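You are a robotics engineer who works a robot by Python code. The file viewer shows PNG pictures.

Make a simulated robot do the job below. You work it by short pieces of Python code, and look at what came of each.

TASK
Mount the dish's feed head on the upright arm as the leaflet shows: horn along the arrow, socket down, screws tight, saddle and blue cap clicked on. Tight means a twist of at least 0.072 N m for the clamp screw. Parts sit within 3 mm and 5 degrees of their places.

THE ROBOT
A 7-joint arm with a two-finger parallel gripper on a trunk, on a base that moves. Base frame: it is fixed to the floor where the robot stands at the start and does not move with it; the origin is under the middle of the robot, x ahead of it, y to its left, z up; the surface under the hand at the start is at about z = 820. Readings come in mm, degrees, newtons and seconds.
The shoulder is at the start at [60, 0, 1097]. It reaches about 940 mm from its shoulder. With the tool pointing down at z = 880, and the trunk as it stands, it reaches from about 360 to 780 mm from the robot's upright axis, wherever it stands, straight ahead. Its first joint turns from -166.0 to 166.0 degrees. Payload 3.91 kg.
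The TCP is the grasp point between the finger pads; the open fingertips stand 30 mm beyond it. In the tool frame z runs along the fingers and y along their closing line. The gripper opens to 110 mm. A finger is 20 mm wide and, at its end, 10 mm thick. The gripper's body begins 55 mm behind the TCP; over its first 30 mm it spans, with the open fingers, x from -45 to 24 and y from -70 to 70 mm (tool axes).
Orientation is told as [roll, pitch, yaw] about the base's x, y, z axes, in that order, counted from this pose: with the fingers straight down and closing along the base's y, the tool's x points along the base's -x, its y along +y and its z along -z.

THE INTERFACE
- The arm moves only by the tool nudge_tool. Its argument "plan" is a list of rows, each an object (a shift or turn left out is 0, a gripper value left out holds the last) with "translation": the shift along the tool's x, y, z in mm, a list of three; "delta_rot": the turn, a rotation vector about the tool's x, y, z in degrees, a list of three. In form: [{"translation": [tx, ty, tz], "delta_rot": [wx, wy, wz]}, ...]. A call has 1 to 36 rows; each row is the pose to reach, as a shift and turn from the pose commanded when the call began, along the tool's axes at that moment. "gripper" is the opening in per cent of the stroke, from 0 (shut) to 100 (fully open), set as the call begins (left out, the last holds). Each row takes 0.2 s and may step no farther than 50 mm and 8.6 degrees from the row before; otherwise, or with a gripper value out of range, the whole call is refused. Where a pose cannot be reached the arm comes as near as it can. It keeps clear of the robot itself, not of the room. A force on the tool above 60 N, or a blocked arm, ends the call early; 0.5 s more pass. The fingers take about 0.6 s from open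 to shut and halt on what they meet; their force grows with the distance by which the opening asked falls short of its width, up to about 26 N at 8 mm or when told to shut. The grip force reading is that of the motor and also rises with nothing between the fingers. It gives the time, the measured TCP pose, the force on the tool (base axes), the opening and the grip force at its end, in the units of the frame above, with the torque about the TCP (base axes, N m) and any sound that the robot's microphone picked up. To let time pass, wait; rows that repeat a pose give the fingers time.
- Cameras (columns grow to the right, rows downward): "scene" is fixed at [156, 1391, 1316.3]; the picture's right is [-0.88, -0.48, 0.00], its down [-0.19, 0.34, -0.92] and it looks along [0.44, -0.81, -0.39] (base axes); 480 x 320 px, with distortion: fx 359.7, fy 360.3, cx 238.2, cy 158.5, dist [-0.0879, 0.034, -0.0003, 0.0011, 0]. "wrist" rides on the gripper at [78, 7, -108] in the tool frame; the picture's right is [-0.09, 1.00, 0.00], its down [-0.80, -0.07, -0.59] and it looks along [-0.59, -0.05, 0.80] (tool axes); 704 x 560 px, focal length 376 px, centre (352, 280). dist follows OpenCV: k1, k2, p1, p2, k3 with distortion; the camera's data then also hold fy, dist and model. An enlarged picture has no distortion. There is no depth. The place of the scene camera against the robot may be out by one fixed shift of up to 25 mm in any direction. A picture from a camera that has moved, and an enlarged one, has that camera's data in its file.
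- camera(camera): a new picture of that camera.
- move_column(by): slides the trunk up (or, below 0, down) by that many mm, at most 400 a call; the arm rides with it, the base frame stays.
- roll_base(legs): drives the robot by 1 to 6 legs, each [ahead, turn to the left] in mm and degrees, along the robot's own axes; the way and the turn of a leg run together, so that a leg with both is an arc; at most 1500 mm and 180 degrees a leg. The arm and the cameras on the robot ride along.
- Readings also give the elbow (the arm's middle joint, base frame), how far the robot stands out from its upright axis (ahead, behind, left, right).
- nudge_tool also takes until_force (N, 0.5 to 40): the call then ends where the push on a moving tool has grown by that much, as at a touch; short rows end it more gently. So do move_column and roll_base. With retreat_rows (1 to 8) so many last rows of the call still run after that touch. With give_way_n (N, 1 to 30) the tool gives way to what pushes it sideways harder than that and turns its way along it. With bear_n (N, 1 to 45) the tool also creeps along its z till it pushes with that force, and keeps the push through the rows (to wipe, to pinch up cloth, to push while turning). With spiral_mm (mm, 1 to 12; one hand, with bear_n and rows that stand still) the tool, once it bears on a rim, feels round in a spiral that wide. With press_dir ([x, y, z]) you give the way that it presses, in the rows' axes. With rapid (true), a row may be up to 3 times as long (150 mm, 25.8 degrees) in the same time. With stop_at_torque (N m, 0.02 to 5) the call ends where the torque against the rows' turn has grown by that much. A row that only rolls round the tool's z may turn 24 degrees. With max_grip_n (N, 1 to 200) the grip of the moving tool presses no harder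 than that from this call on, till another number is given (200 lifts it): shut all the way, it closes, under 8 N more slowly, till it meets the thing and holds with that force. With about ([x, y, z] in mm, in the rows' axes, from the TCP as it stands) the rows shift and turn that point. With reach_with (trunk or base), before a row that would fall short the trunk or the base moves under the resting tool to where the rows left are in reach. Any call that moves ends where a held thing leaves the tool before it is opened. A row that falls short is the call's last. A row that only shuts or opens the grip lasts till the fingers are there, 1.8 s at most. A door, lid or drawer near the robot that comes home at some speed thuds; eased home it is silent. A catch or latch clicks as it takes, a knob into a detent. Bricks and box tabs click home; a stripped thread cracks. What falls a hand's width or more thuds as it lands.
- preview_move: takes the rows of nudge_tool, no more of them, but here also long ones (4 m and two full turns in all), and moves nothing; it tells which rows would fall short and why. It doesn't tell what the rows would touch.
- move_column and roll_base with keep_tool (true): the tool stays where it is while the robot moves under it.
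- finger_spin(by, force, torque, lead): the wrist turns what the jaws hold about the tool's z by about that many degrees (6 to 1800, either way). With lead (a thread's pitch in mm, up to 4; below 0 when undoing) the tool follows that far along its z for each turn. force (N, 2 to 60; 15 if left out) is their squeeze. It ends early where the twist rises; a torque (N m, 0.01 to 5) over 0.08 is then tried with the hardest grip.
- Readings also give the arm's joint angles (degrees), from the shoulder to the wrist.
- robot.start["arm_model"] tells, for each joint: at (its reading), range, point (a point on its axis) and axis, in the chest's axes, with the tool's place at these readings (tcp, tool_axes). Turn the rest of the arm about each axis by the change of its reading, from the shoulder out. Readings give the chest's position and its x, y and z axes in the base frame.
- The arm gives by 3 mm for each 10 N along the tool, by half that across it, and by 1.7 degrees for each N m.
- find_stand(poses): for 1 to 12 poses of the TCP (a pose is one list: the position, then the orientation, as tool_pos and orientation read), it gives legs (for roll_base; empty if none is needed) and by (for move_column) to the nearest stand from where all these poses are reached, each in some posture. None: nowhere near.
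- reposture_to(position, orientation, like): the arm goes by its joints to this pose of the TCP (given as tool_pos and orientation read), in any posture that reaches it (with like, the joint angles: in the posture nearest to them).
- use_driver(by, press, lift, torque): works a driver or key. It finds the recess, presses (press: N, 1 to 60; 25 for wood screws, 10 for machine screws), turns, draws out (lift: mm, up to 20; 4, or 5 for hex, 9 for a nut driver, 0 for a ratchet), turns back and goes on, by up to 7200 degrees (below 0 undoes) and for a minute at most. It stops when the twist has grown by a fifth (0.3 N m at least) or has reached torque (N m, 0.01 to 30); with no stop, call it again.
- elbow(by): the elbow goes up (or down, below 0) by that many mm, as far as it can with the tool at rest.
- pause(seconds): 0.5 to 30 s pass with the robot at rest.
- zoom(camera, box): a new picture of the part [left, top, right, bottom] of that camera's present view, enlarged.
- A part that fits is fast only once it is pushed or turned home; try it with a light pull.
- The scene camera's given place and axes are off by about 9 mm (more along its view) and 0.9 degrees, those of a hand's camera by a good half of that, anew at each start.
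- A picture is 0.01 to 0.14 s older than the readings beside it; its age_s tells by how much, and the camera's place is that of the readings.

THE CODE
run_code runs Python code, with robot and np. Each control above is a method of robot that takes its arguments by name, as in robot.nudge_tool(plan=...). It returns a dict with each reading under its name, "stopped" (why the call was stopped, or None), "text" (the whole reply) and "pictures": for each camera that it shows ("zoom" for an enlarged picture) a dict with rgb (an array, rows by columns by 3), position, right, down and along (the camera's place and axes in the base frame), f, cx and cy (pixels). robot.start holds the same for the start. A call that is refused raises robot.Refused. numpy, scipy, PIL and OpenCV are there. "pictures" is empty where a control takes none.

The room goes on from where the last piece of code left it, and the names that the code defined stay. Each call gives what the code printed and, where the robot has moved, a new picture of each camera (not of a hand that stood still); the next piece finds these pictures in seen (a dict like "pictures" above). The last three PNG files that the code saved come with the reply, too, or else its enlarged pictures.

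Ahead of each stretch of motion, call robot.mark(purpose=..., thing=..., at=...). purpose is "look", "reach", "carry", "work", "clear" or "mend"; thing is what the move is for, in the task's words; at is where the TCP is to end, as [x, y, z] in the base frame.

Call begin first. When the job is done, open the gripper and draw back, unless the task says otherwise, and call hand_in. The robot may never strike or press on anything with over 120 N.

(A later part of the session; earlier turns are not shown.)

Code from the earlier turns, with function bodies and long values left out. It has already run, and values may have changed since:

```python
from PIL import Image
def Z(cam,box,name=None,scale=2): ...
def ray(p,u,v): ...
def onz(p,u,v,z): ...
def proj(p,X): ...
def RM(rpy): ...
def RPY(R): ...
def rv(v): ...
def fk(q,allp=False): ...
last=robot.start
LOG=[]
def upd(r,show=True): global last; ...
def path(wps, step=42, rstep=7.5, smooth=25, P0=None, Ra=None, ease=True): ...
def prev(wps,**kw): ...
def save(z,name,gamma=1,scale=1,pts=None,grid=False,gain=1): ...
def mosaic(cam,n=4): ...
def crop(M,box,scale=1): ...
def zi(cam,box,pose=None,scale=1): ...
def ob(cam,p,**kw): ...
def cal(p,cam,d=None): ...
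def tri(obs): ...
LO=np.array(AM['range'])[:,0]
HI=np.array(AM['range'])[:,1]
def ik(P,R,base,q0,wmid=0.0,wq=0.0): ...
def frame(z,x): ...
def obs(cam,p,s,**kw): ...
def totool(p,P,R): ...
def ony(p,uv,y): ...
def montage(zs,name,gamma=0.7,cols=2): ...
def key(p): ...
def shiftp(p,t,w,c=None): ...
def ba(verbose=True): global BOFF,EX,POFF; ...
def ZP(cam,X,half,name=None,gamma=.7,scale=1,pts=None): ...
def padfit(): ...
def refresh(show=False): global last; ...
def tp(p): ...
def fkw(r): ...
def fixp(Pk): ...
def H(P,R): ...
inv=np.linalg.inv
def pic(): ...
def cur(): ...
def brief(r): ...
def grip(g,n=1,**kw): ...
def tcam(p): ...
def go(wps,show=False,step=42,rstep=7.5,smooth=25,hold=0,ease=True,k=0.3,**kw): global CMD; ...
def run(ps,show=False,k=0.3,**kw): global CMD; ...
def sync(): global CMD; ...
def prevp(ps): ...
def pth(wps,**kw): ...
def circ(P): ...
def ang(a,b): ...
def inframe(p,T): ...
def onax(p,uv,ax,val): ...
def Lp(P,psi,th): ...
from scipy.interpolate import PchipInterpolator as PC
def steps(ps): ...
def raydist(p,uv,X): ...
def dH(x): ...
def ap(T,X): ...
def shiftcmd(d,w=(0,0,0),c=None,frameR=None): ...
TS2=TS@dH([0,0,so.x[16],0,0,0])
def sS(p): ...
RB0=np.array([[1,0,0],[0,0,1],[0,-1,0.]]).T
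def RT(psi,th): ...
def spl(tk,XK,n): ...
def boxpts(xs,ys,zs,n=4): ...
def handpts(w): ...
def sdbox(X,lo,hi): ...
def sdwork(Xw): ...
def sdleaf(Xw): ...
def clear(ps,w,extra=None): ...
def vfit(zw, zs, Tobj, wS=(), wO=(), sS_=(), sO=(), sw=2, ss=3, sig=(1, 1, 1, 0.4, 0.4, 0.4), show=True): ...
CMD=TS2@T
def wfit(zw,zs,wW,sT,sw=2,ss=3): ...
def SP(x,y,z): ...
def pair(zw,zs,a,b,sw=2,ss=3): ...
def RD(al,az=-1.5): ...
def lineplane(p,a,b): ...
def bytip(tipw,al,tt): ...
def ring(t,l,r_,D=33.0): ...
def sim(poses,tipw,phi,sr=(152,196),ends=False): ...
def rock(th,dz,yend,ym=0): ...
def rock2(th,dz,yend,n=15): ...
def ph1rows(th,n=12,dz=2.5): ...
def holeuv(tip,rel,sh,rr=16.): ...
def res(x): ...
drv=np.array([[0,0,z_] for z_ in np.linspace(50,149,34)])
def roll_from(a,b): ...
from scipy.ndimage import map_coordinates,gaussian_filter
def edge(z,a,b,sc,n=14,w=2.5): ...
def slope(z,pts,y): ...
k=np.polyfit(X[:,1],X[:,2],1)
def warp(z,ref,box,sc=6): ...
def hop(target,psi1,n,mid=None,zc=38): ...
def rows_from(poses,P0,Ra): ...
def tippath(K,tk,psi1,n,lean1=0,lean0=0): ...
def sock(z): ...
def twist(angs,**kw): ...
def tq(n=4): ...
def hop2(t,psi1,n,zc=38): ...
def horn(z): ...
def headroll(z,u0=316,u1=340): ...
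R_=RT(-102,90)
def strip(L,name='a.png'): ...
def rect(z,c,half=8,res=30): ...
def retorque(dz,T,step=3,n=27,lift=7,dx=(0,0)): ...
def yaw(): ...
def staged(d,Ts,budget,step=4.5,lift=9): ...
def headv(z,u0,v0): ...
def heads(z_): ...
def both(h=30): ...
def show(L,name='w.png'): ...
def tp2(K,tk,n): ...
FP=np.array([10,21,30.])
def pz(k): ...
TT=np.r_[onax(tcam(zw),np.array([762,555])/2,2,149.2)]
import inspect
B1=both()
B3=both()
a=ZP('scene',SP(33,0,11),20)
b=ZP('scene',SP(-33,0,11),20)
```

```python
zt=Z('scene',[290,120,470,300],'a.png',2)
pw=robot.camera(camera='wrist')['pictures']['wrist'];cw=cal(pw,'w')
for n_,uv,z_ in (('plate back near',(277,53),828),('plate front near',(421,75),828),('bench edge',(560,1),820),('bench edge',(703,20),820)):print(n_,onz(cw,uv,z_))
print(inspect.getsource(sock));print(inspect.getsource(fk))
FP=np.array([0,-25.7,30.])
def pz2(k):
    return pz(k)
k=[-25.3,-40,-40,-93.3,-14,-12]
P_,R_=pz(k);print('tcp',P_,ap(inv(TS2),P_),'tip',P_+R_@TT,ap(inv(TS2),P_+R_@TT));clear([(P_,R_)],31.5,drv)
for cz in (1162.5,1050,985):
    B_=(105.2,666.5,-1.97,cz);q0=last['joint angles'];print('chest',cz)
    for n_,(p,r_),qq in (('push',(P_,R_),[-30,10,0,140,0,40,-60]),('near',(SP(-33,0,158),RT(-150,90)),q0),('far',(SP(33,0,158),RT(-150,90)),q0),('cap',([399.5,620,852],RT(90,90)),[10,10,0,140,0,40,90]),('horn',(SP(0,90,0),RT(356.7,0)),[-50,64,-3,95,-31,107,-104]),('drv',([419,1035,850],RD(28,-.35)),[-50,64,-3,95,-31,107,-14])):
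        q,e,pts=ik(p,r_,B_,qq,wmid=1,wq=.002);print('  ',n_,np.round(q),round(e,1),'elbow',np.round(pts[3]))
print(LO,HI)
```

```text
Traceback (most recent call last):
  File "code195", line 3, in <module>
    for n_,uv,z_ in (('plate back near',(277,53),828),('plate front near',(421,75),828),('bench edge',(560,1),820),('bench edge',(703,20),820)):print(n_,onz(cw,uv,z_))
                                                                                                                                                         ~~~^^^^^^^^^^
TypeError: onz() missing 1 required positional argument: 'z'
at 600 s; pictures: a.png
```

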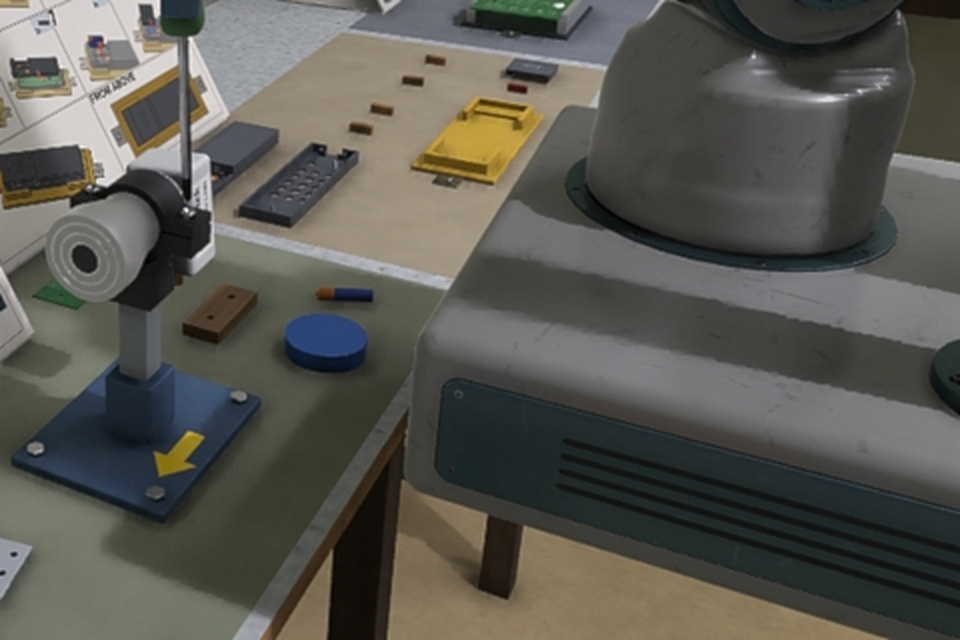

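```python
for n_,uv,z_ in (('plate back near',(277,53),828),('plate front near',(421,75),828),('bench edge',(560,1),820),('bench edge',(703,20),820)):print(n_,onax(cw,uv,2,z_))
ct=cal(zt,'s')
for z_ in (960,980,1000,1020): print(z_,onax(ct,np.array((418,340))/2,2,z_),onax(ct,np.array((565,107))/2,2,z_),onax(ct,np.array((731,205))/2,2,z_))
print('edge',onax(ct,np.array((265,638))/2,2,820),onax(ct,np.array((408,415))/2,2,820),onax(ct,np.array((598,100))/2,2,820))
FP=np.array([0,-25.7,30.])
k=[-25.3,-40,-40,-93.3,-14,-12]
P_,R_=pz(k);print('tcp',P_,ap(inv(TS2),P_),'tip',P_+R_@TT,ap(inv(TS2),P_+R_@TT));clear([(P_,R_)],31.5,drv)
for cz in (1162.5,1050,985):
    B_=(105.2,666.5,-1.97,cz);q0=last['joint angles'];print('chest',cz)
    for n_,(p,r_),qq in (('push',(P_,R_),[-30,10,0,140,0,40,-60]),('near',(SP(-33,0,158),RT(-150,90)),q0),('far',(SP(33,0,158),RT(-150,90)),q0),('cap',([399.5,620,852],RT(90,90)),[10,10,0,140,0,40,90]),('horn',(SP(0,90,0),RT(356.7,0)),[-50,64,-3,95,-31,107,-104]),('drv',([419,1035,850],RD(28,-.35)),[-50,64,-3,95,-31,107,-14])):
        q,e,pts=ik(p,r_,B_,qq,wmid=1,wq=.002);print('  ',n_,np.round(q),round(e,1),'elbow',np.round(pts[3]))
print(LO,HI)
```

```text
plate back near [416.53 703.69 828.  ]
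plate front near [420.51 843.22 828.  ]
bench edge [350.5  956.16 820.  ]
bench edge [ 350.36 1092.96  820.  ]
960 [294.75 807.96 960.  ] [280.54 420.7  960.  ] [159.08 558.58 960.  ]
980 [287.87 841.03 980.  ] [274.49 476.25 980.  ] [160.08 606.12 980.  ]
1000 [ 280.99  874.09 1000.  ] [ 268.43  531.8  1000.  ] [ 161.08  653.67 1000.  ]
1020 [ 274.11  907.15 1020.  ] [ 262.38  587.35 1020.  ] [ 162.08  701.21 1020.  ]
edge [338.98 901.67 820.  ] [324.81 672.89 820.  ] [294.13  -5.84 820.  ]
tcp [415.36 742.41 961.95] [-56.68 -34.18 -16.71] tip [446.08 705.61 820.65] [ -23.9   -69.17 -158.01]
clearance work/leaflet/table [  3.25 150.85   0.54] [0 0 0]
chest 1162.5
   push [-79.  35. -50. 147.  32.  14. -87.] 24.0 elbow [ 248.  887. 1462.]
   near [-31.  -4.  -7. 136.  -1.  49.  -7.] 0.0 elbow [ 175.  665. 1544.]
   far [-26.   4.  -7. 126.   1.  50. -13.] 0.0 elbow [ 227.  687. 1539.]
   cap [ 34.  50.  25. 147.  62. -22.  11.] 14.8 elbow [ 426.  493. 1382.]
   horn [ -74.   70.  -29.   95.  -23.   96. -122.] 0.0 elbow [ 294. 1009. 1265.]
   drv [-76.  78. -15.  69.  -9.  91. -23.] 0.0 elbow [ 279. 1026. 1207.]
chest 1050
   push [-21.  -1.  12. 147. -31.  37. -31.] 9.1 elbow [ 194.  683. 1430.]
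   near [-31. -12.  -6. 123.  -1.  69.  -6.] 0.0 elbow [ 128.  639. 1429.]
   far [-29.  -3.  -9. 114.  -1.  69. -12.] 0.0 elbow [ 183.  667. 1432.]
   cap [-27.  26. -39. 147.  43.  24.  37.] 29.8 elbow [ 352.  725. 1378.]
   horn [ -81.   58.  -39.  101.  -26.   99. -131.] 0.0 elbow [ 252.  992. 1226.]
   drv [-81.  65. -24.  78.  -7.  95. -29.] 0.0 elbow [ 246. 1015. 1177.]
chest 985
   push [-23. -11.   9. 144. -23.  47. -42.] 0.0 elbow [ 127.  656. 1365.]
   near [-30. -14.  -5. 113.  -1.  80.  -7.] 0.0 elbow [ 118.  636. 1363.]
   far [-29.  -5.  -9. 105.  -1.  80. -12.] 0.0 elbow [ 173.  662. 1367.]
   cap [  5.   7.  -4. 147.   1.  31.  78.] 23.1 elbow [ 247.  652. 1358.]
   horn [ -86.   53.  -47.  102.  -28.  102. -138.] 0.0 elbow [ 225.  980. 1192.]
   drv [-85.  60. -30.  80.  -6.  99. -34.] 0.0 elbow [ 225. 1004. 1149.]
[-164.  -84. -147.    2. -164. -115. -172.] [164. 118. 147. 147. 164. 115. 172.]
at 600 s; pictures: none, as the robot has not moved
```

```python
def sdplate(Xw):
    X=(Xw-TS2[:3,3])@TS2[:3,:3];return sdbox(X,(-57,-73,-160),(57,73,-150))
for psi,fy in ((-93.3,-25.7),(-273.3,25.7)):
  FP=np.array([0,fy,30.])
  for lx in (-14,-18,-22):
    k=[-25.3,-43,-34,psi,lx,-11];P_,R_=pz(k);hp=handpts(31.5);hp=hp[hp[:,2]<-20];tip=P_+R_@TT
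    q,e,pts=ik(P_,R_,(105.2,666.5,-1.97,970),[-30,-10,0,140,0,40,-60 if psi>-100 else 120],wmid=1,wq=.002)
    print(psi,lx,'tip',np.round(tip),'plate',sdplate(P_+drv@R_.T).min().round(1),'body',sdwork(P_+hp@R_.T).min().round(1),np.round(q),round(e,1),np.round(P_))
```

```text
-93.3 -14 tip [444. 703. 827.] plate -0.6 body 11.6 [-21. -14.  10. 141. -20.  52. -47.] 0.0 [416. 740. 968.]
-93.3 -18 tip [443. 695. 829.] plate 7.4 body 8.8 [-20. -12.  14. 140. -23.  54. -43.] 0.0 [416. 741. 968.]
-93.3 -22 tip [443. 687. 832.] plate 15.6 body 3.5 [-20. -10.  16. 140. -26.  57. -40.] 0.0 [416. 743. 967.]
-273.3 -14 tip [440. 702. 826.] plate -0.6 body 11.6 [ 31. -24.  51. 141.   2.  49. 107.] 0.0 [416. 740. 968.]
-273.3 -18 tip [440. 694. 828.] plate 7.4 body 11.8 [ 29. -22.  53. 140.  -5.  50. 115.] 0.0 [416. 741. 968.]
-273.3 -22 tip [439. 686. 831.] plate 15.6 body 11.6 [ 32. -21.  58. 140.  -8.  52. 119.] 0.0 [416. 743. 967.]
at 600 s; pictures: none, as the robot has not moved
```

```python
FP=np.array([0,-25.7,30.]);sync()
f0=ap(inv(TS2),ap(CMD,FP));print(f0)
K0=np.r_[f0,yaw(),0,0];K1=np.array([-34,-43,-34+200,-93.3,-19,-11.])
n=13;w=np.ones(n);w[[0,-1]]=.5;w=np.cumsum(w)/w.sum()
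ps=[]
for u in w:
    k=K0+(K1-K0)*u;k[2]=K0[2]+(K1[2]-K0[2])*(1-(1-u)**2);k[0]-=8*np.sin(np.pi*u);ps.append(pz(k))
print(steps(ps));a=clear(ps,31.5,drv);print(a[:,0].round(1));prevp(ps)
dn=[(ps[-1][0]-[0,0,h],ps[-1][1]) for h in np.arange(0,201,10)];a=clear(dn,31.5,drv);print(a[:,0].round(1),[sdplate(p+drv@r_.T).min().round(1) for p,r_ in dn[-2:]],dn[-1][0])
P_,R_=pz([-19,-43,-34,-93.3,-19,-11]);hp=handpts(31.5);hp=hp[hp[:,2]<-20];print(sdwork(P_+hp@R_.T).min())
```

```text
[-26.54 -24.81 137.58]
(np.float64(6.968877435744619), np.float64(6.871221692212952))
clearance work/leaflet/table [ 13.43 224.24 179.19] [0 0 0]
[13.4 17.1 20.8 22.1 24.6 26.7 28.2 29.1 29.4 29.9 32.  35.6 37.9]
13 every row is in reach
clearance work/leaflet/table [  7.51 162.47   9.58] [20 20 20]
[37.9 32.2 29.  27.3 26.1 25.4 25.1 25.1 25.1 25.1 25.1 25.1 20.6 13.7 11.9 11.9 11.9 11.9 11.9 10.8  7.5] [np.float64(14.5), np.float64(9.4)] [407.05 742.07 967.87]
4.632799692566217
at 600 s; pictures: scene, wrist
```

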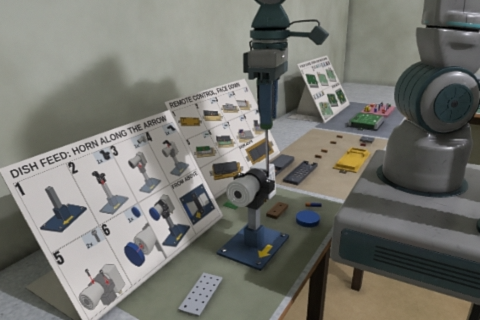

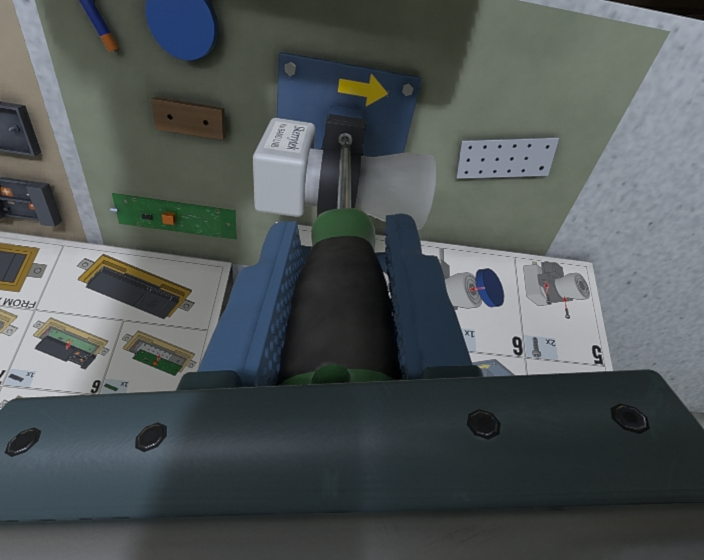

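```python
zs0=Z('scene',[220,150,300,203]);print(sock(zs0))
robot.mark(purpose='mend',thing='feed head',at=[float(v) for v in dn[-1][0]])
r=run(ps)
B4=both();show([B1,B3,B4],'c.png')
zw=ZP('wrist',SP(0,-25,-5),90,'a.png',scale=2)
zs=Z('scene',[220,150,300,203],'b.png',3);print(headroll(zs),horn(zs),heads(zs),sock(zs));print(ap(inv(TS2),ap(H(*cur()),FP)))
```

```text
279.5000000000035
t 602.6 pos [ 407.26  744.86 1166.83] ori [ -7.63 -10.33   0.43] F [-0.7, 0.3, -0.7] T [-0.03, 0.02, 0.01] w 31.5 g 25.6 stop None {}
  q [-39.3, -12.2, -1.3, 140.7, -26.2, 57.9, -36.8] elbow [133.3, 638.9, 1544.7] chest z 1166.2
roll 4.52  slide 1.44 (array([319.1, 803.2]), array([ 0.  , 62.92, -0.29])) near 71.10 far 57.58 279.4000000000035
[-33.99 -40.46 164.98]
at 603 s; pictures: scene, wrist, c.png, a.png, b.png
```

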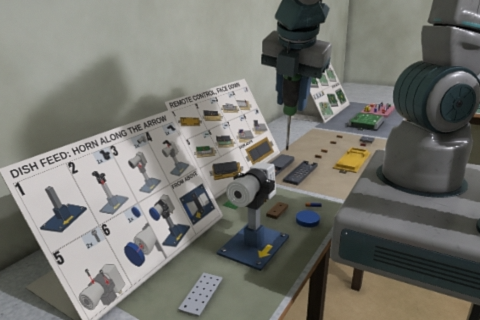

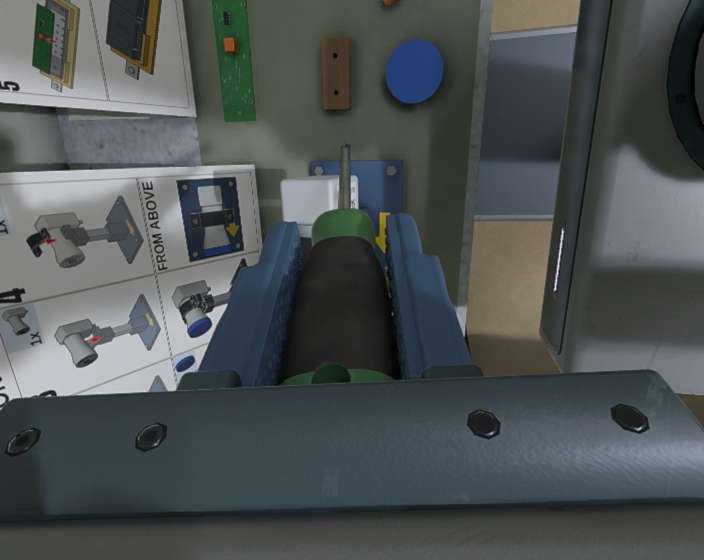

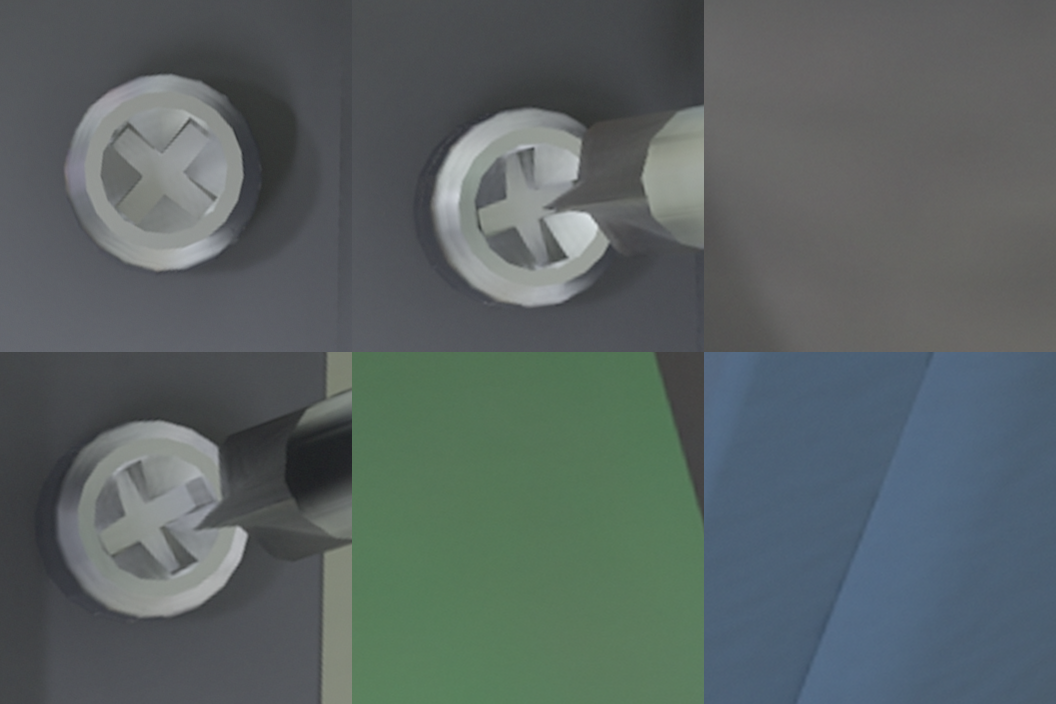

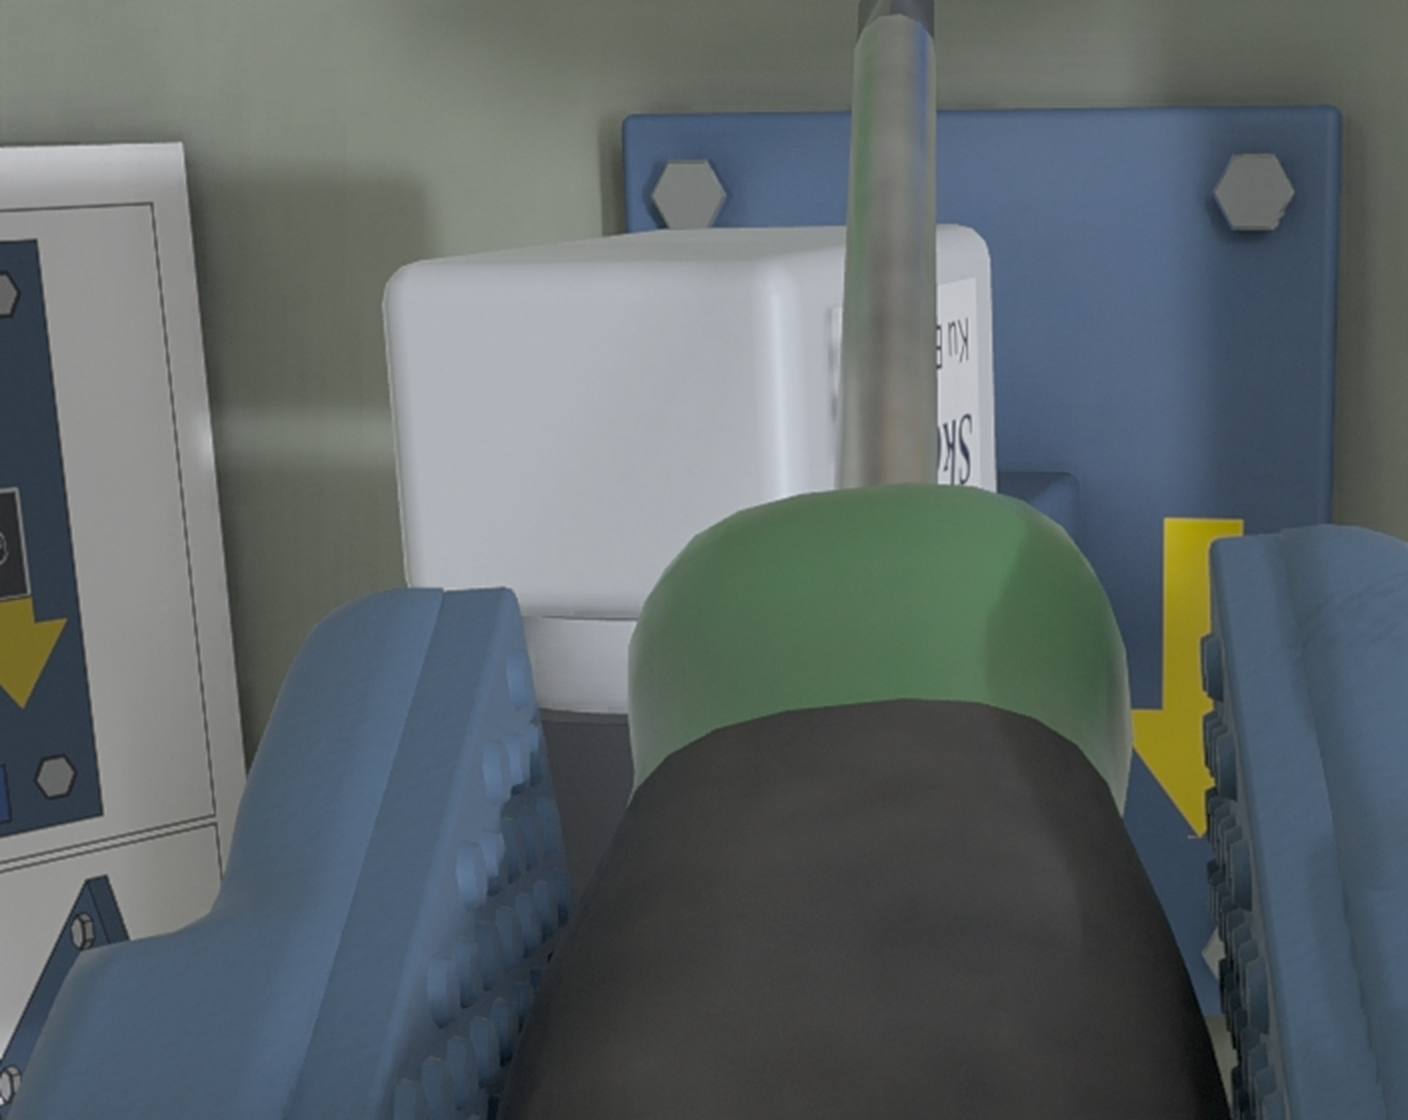

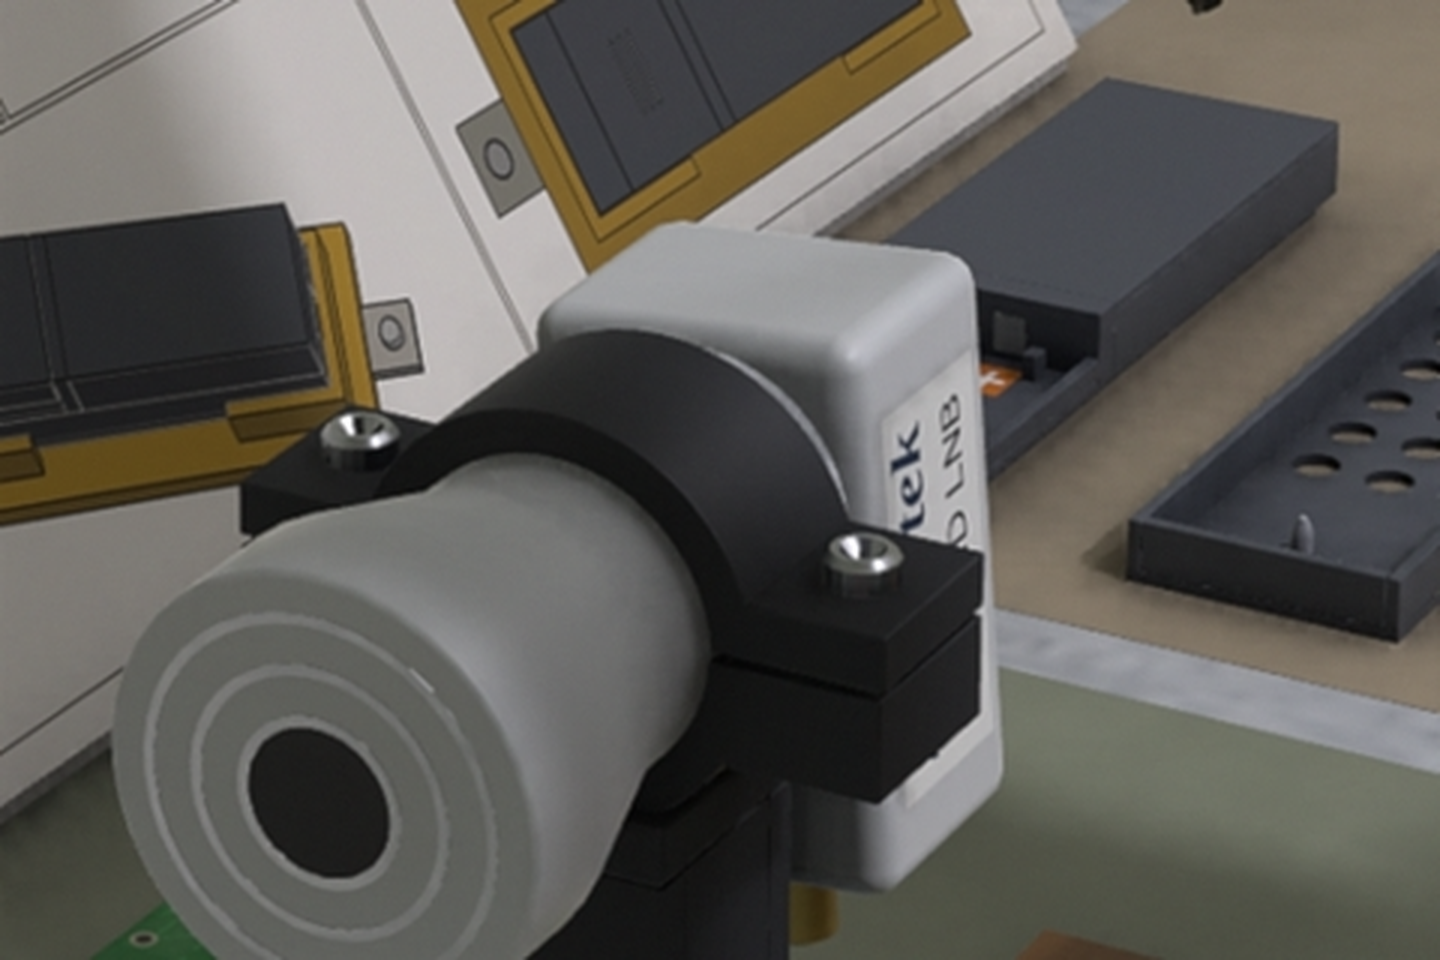

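```python
zcap2=Z('wrist',[355,24,475,119.5],'a.png',1)
zl=Z('wrist',[150,165,270,260.5]);zl2=Z('wrist',[140,255,260,350.5]);Image.fromarray(np.hstack([np.rot90(zl['rgb'],-1),np.rot90(zl2['rgb'],-1)])).save('c.png')
r=upd(robot.move_column(by=-190),False);brief(r);sync();print(r['chest position'],ap(inv(TS2),ap(CMD,FP)))
zs=Z('scene',[220,150,300,203],'b.png',3);print(horn(zs))
```

```text
t 605.3 pos [407.23 745.88 977.12] ori [ -7.48 -10.31   0.38] F [0.4, -0.2, -1.0] T [-0.01, -0.03, 0.01] w 31.5 g 24.9 stop None {}
[106.3, 667.3, 975.7] [-34.1  -39.39 -24.77]
(array([319.1, 803.2]), array([ 0.  , 62.92, -0.28]))
at 605 s; pictures: scene, wrist, a.png, c.png, b.png
```

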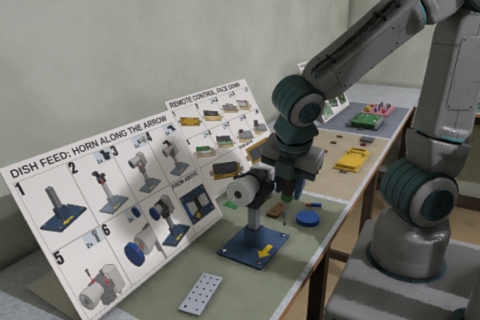

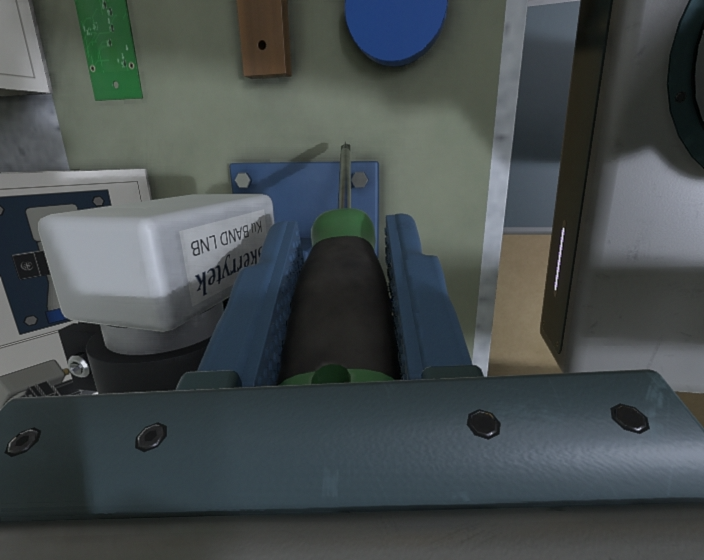

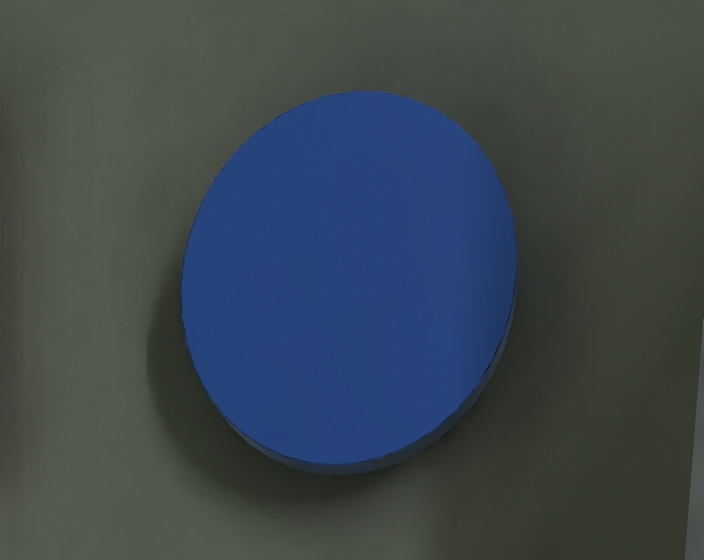

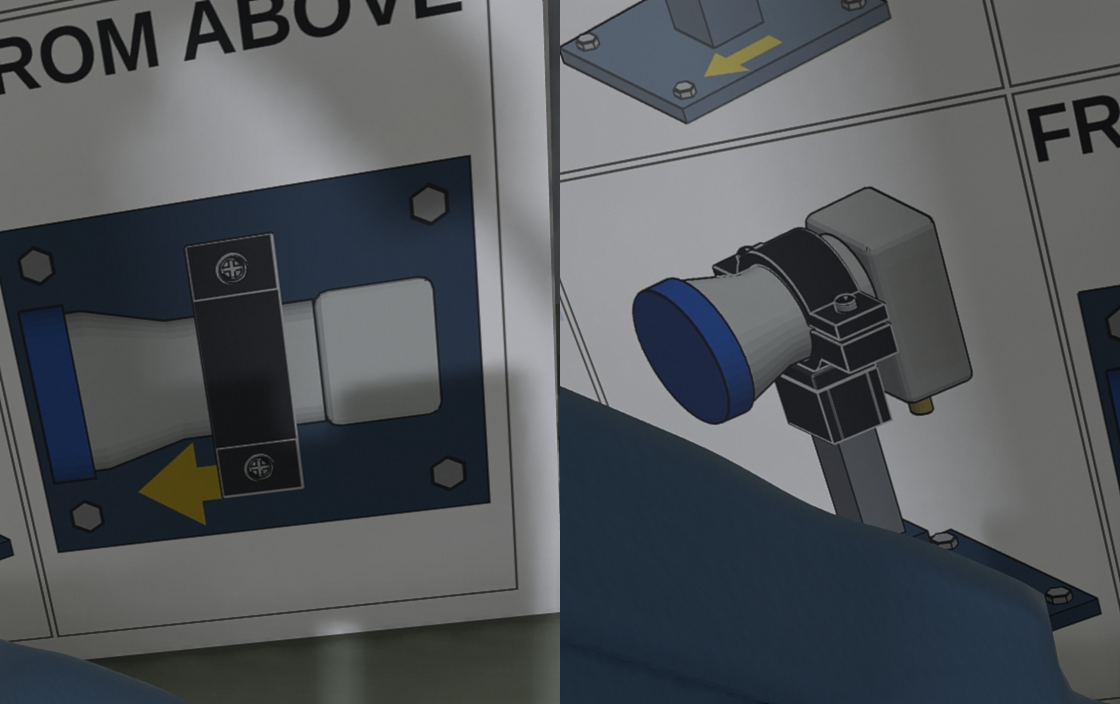

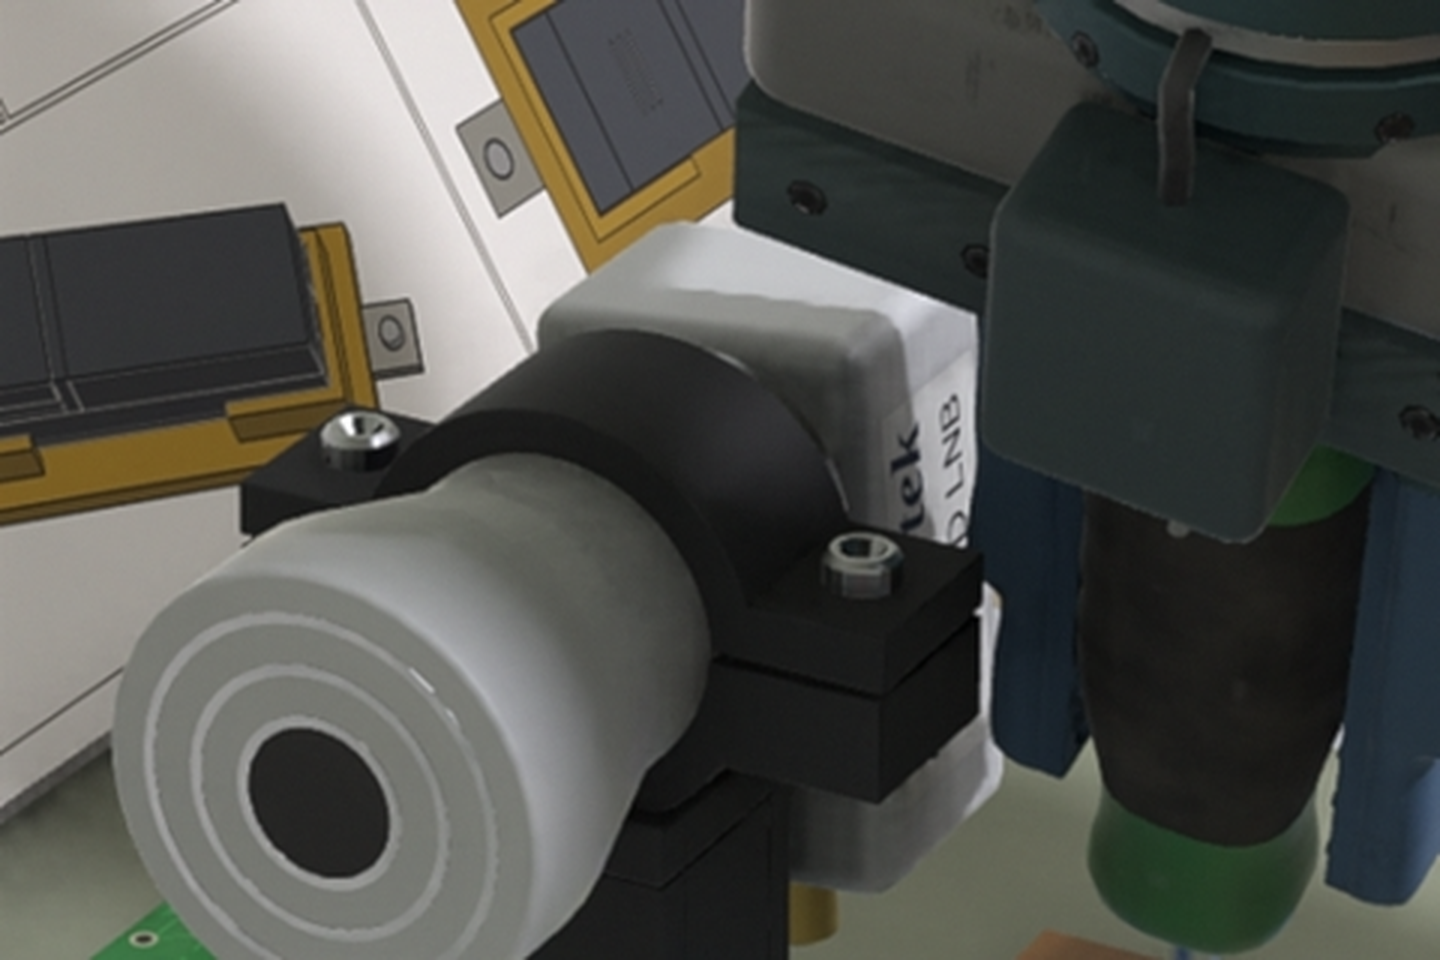

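```python
B5=both(40);sync()
f0=ap(inv(TS2),ap(CMD,FP))
K=[np.r_[f0,-93.3,-19,-11],[-30,-42,-34,-93.3,-19,-14.5],[-25,-42,-35,-93.3,-19,-15],[-21,-42,-35,-93.3,-19,-15]]
fK=PC([0,3,5,10],np.array(K,float));ps=[pz(k) for k in fK(np.arange(1,11))]
tip=ps[-1][0]+ps[-1][1]@TT;hp=handpts(31.5);hp=hp[(hp[:,2]<-20)&(hp[:,0]>-26)]
print(tip,sdplate(ps[-1][0]+drv@ps[-1][1].T).min(),sdwork(ps[-1][0]+hp@ps[-1][1].T).min());pr=prevp(ps)
assert 'every row' in pr['text'] and tip[2]>827
robot.mark(purpose='mend',thing='feed head',at=[float(v) for v in ps[-1][0]])
r=run(ps,until_force=16)
zs=Z('scene',[220,150,300,203],'b.png',3);print(horn(zs),heads(zs),sock(zs));print(ap(inv(TS2),ap(H(*cur()),FP)))
B6=both(40);show([B1,B5,B6],'c.png')
```

```text
[456.03 692.92 828.87] 8.121302914065042 11.590078511647167
10 every row is in reach
t 607.5 pos [414.58 740.93 965.04] ori [ -7.54 -13.97   1.97] F [-6.6, 2.8, -0.6] T [0.01, 0.13, 0.04] w 31.4 g 25.1 stop None {}
  q [-39.8, -11.7, -2.4, 143.1, -31.0, 52.6, -33.8] elbow [135.2, 639.7, 1356.7] chest z 976.0
(array([319.9, 803.7]), array([ 0.  , 62.76, -0.42])) near 66.91 far 57.63 278.0000000000032
[-24.85 -42.95 -34.84]
at 608 s; pictures: scene, wrist, b.png, c.png
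```

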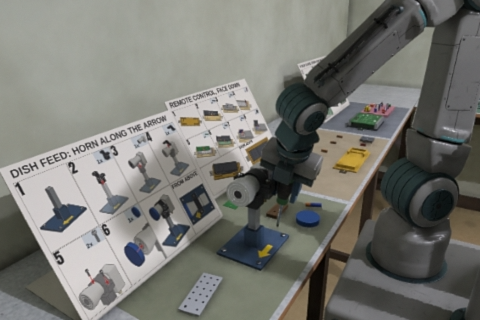

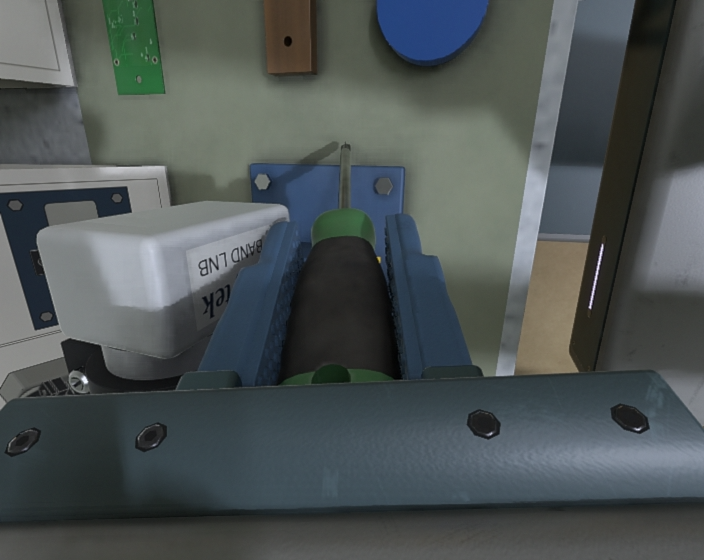

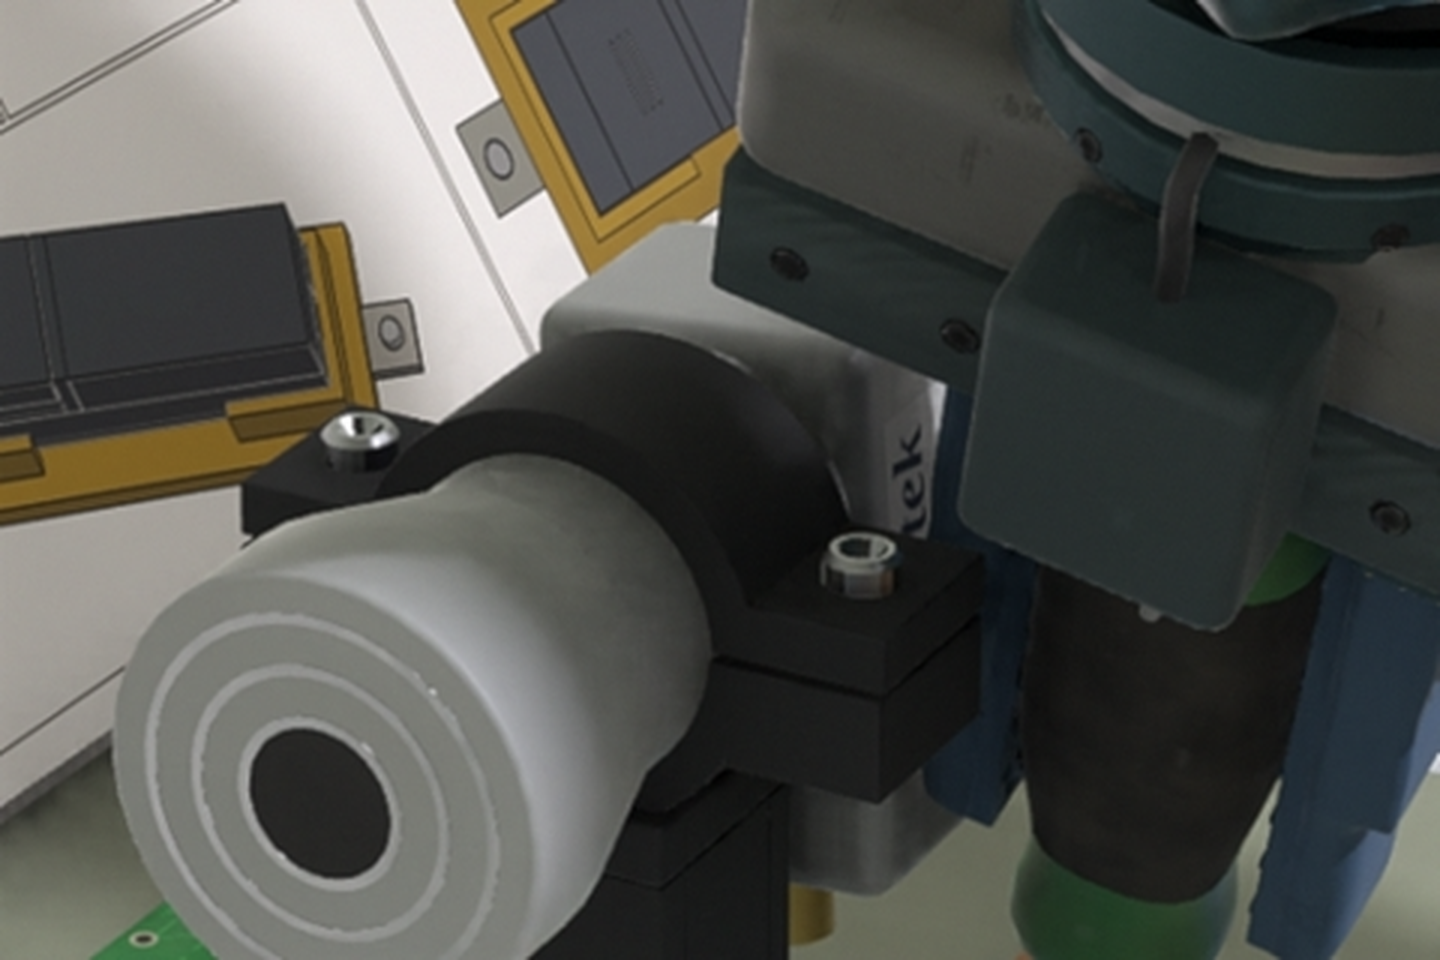

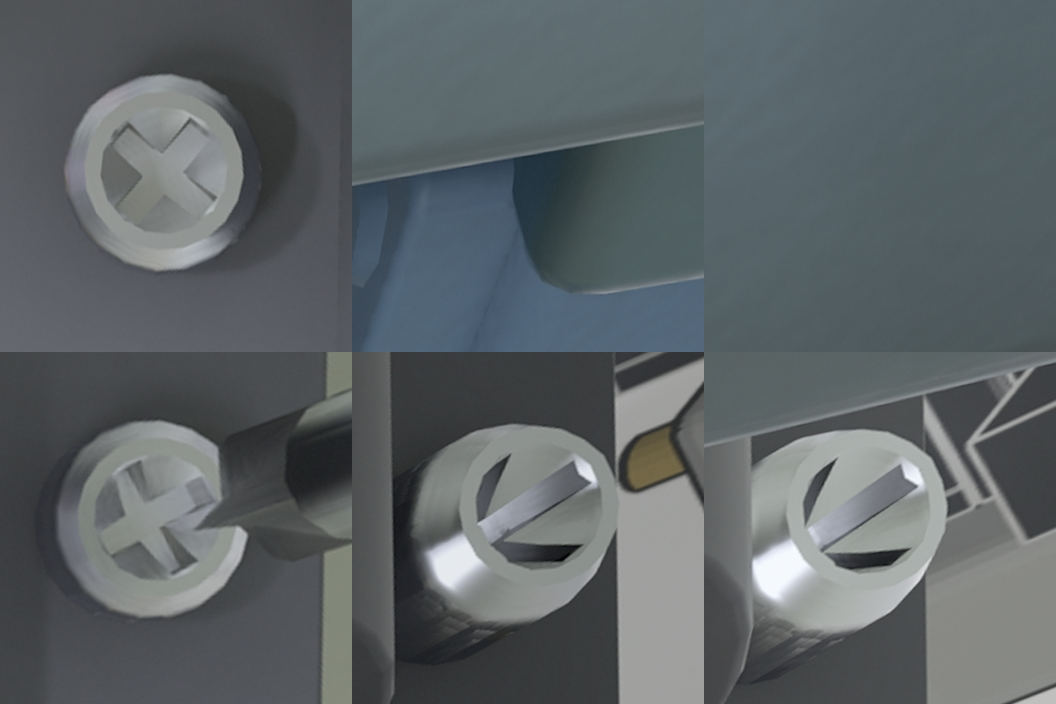

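```python
def push(vec_s,n,**kw):
    v=cur()[1].T@TS2[:3,:3]@np.array(vec_s,float)
    r=upd(robot.nudge_tool(plan=[dict(translation=[float(x) for x in v*i/n]) for i in range(1,n+1)],**kw),False);brief(r);sync();return r
def tl(z):
    im=gaussian_filter(z['rgb'].astype(float).mean(2),.5);us=np.arange(176,192,.1)
    pr=sum(map_coordinates(im,[np.full_like(us,v),us],order=3) for v in range(108,113));return us[(-np.gradient(pr)).argmax()]+.5
print(tl(zs0),tl(zs))
r=push([3.5,0.3,-1.0],9,until_force=12)
zs=Z('scene',[220,150,300,203],'b.png',3);print(horn(zs),heads(zs),sock(zs),tl(zs));print(ap(inv(TS2),ap(H(*cur()),FP)))
B7=both(40);show([B5,B6,B7],'c.png')
```

```text
178.99999999999986 179.9999999999998
t 609.6 pos [416.47 741.01 965.01] ori [ -7.51 -13.75   1.71] F [-11.8, 0.6, -0.3] T [-0.01, 0.27, -0.08] w 31.4 g 25.0 stop None {}
(array([323.3, 804.1]), array([ 0.  , 62.07, -0.78])) near 66.87 far 57.57 273.2000000000021 180.59999999999977
[-20.52 -43.98 -36.53]
at 611 s; pictures: scene, wrist, b.png, c.png
```

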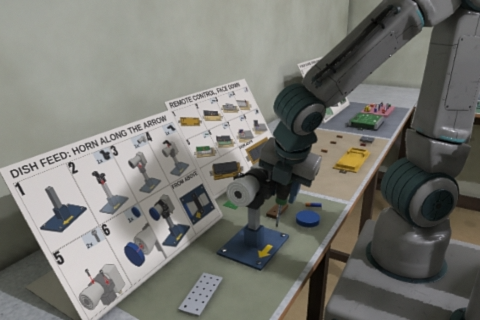

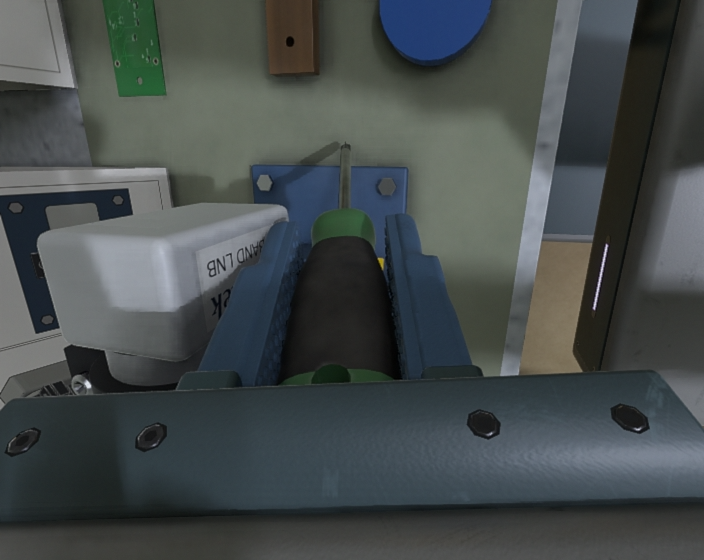

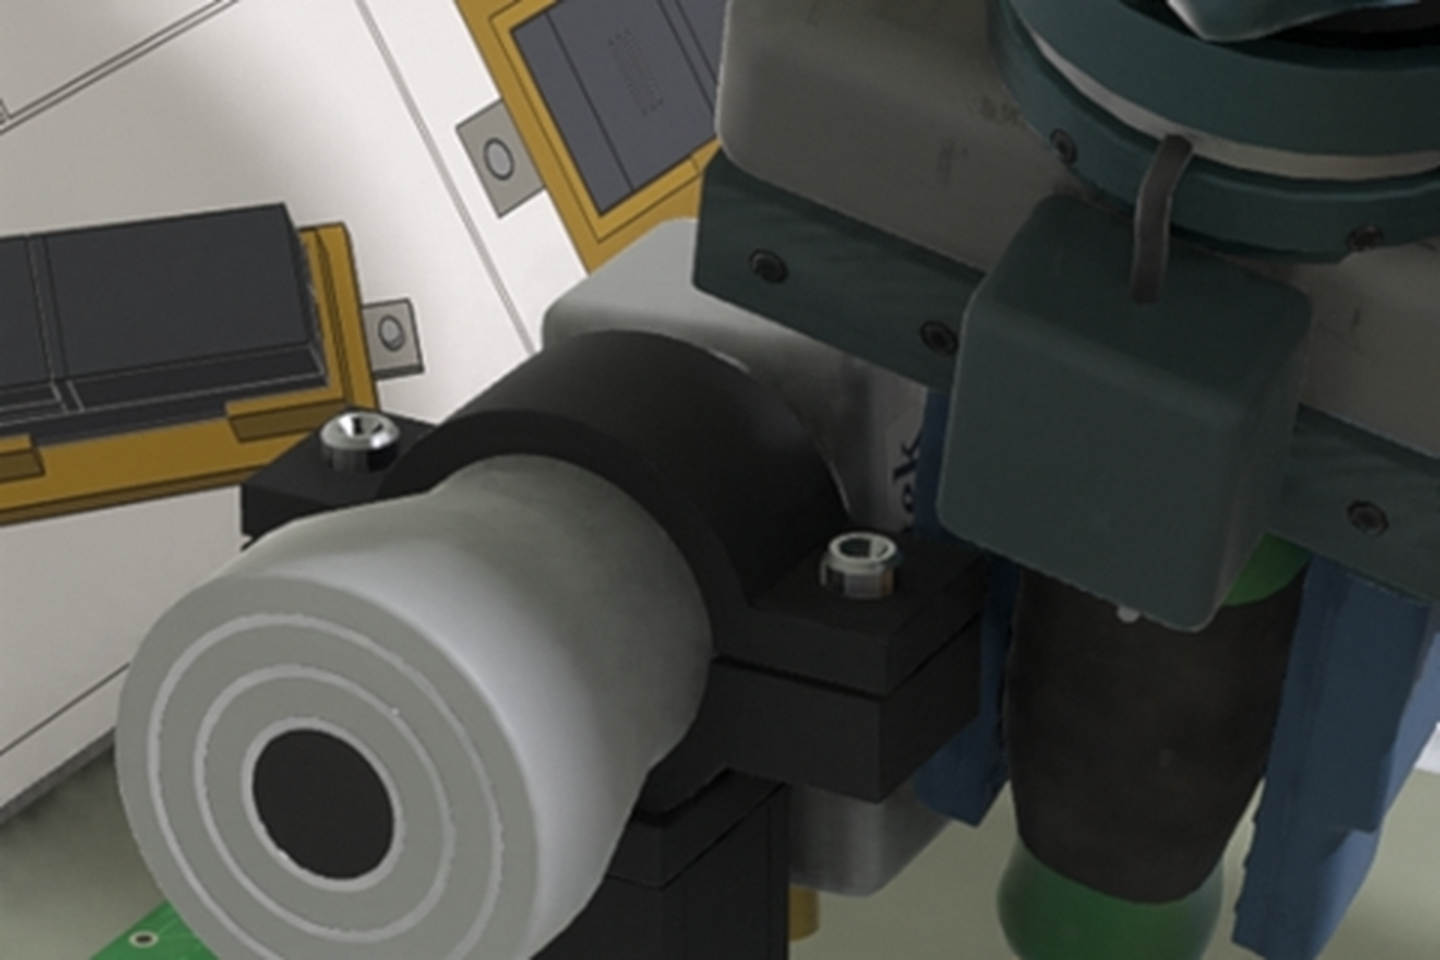

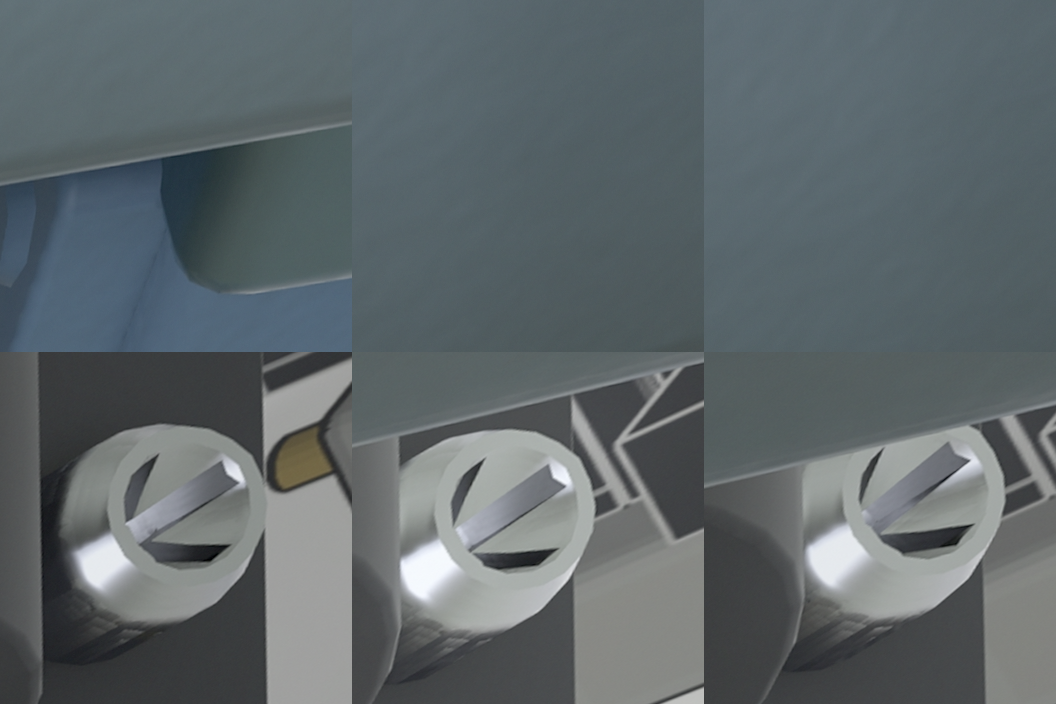

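```python
r=push([2.5,0.2,-0.8],7,until_force=10)
zs=Z('scene',[220,150,300,203],'b.png',3);print(horn(zs),heads(zs),sock(zs),tl(zs),'roll~',4.5-((279.45-sock(zs))+(tl(zs)-179))/3.16);print(ap(inv(TS2),ap(H(*cur()),FP)))
B8=both(40);show([B6,B7,B8],'c.png')
```

```text
t 614.8 pos [421.4  741.39 964.04] ori [ -7.53 -13.95   1.89] F [-6.6, 1.8, -0.4] T [-0.02, 0.14, -0.01] w 31.4 g 25.3 stop None {}
(array([320.7, 805.5]), array([ 0.  , 62.62, -0.71])) near 71.12 far 57.59 271.0000000000016 184.29999999999956 roll~ 0.1487341772158377
[-18.09 -42.15 -35.86]
at 615 s; pictures: scene, wrist, b.png, c.png
```

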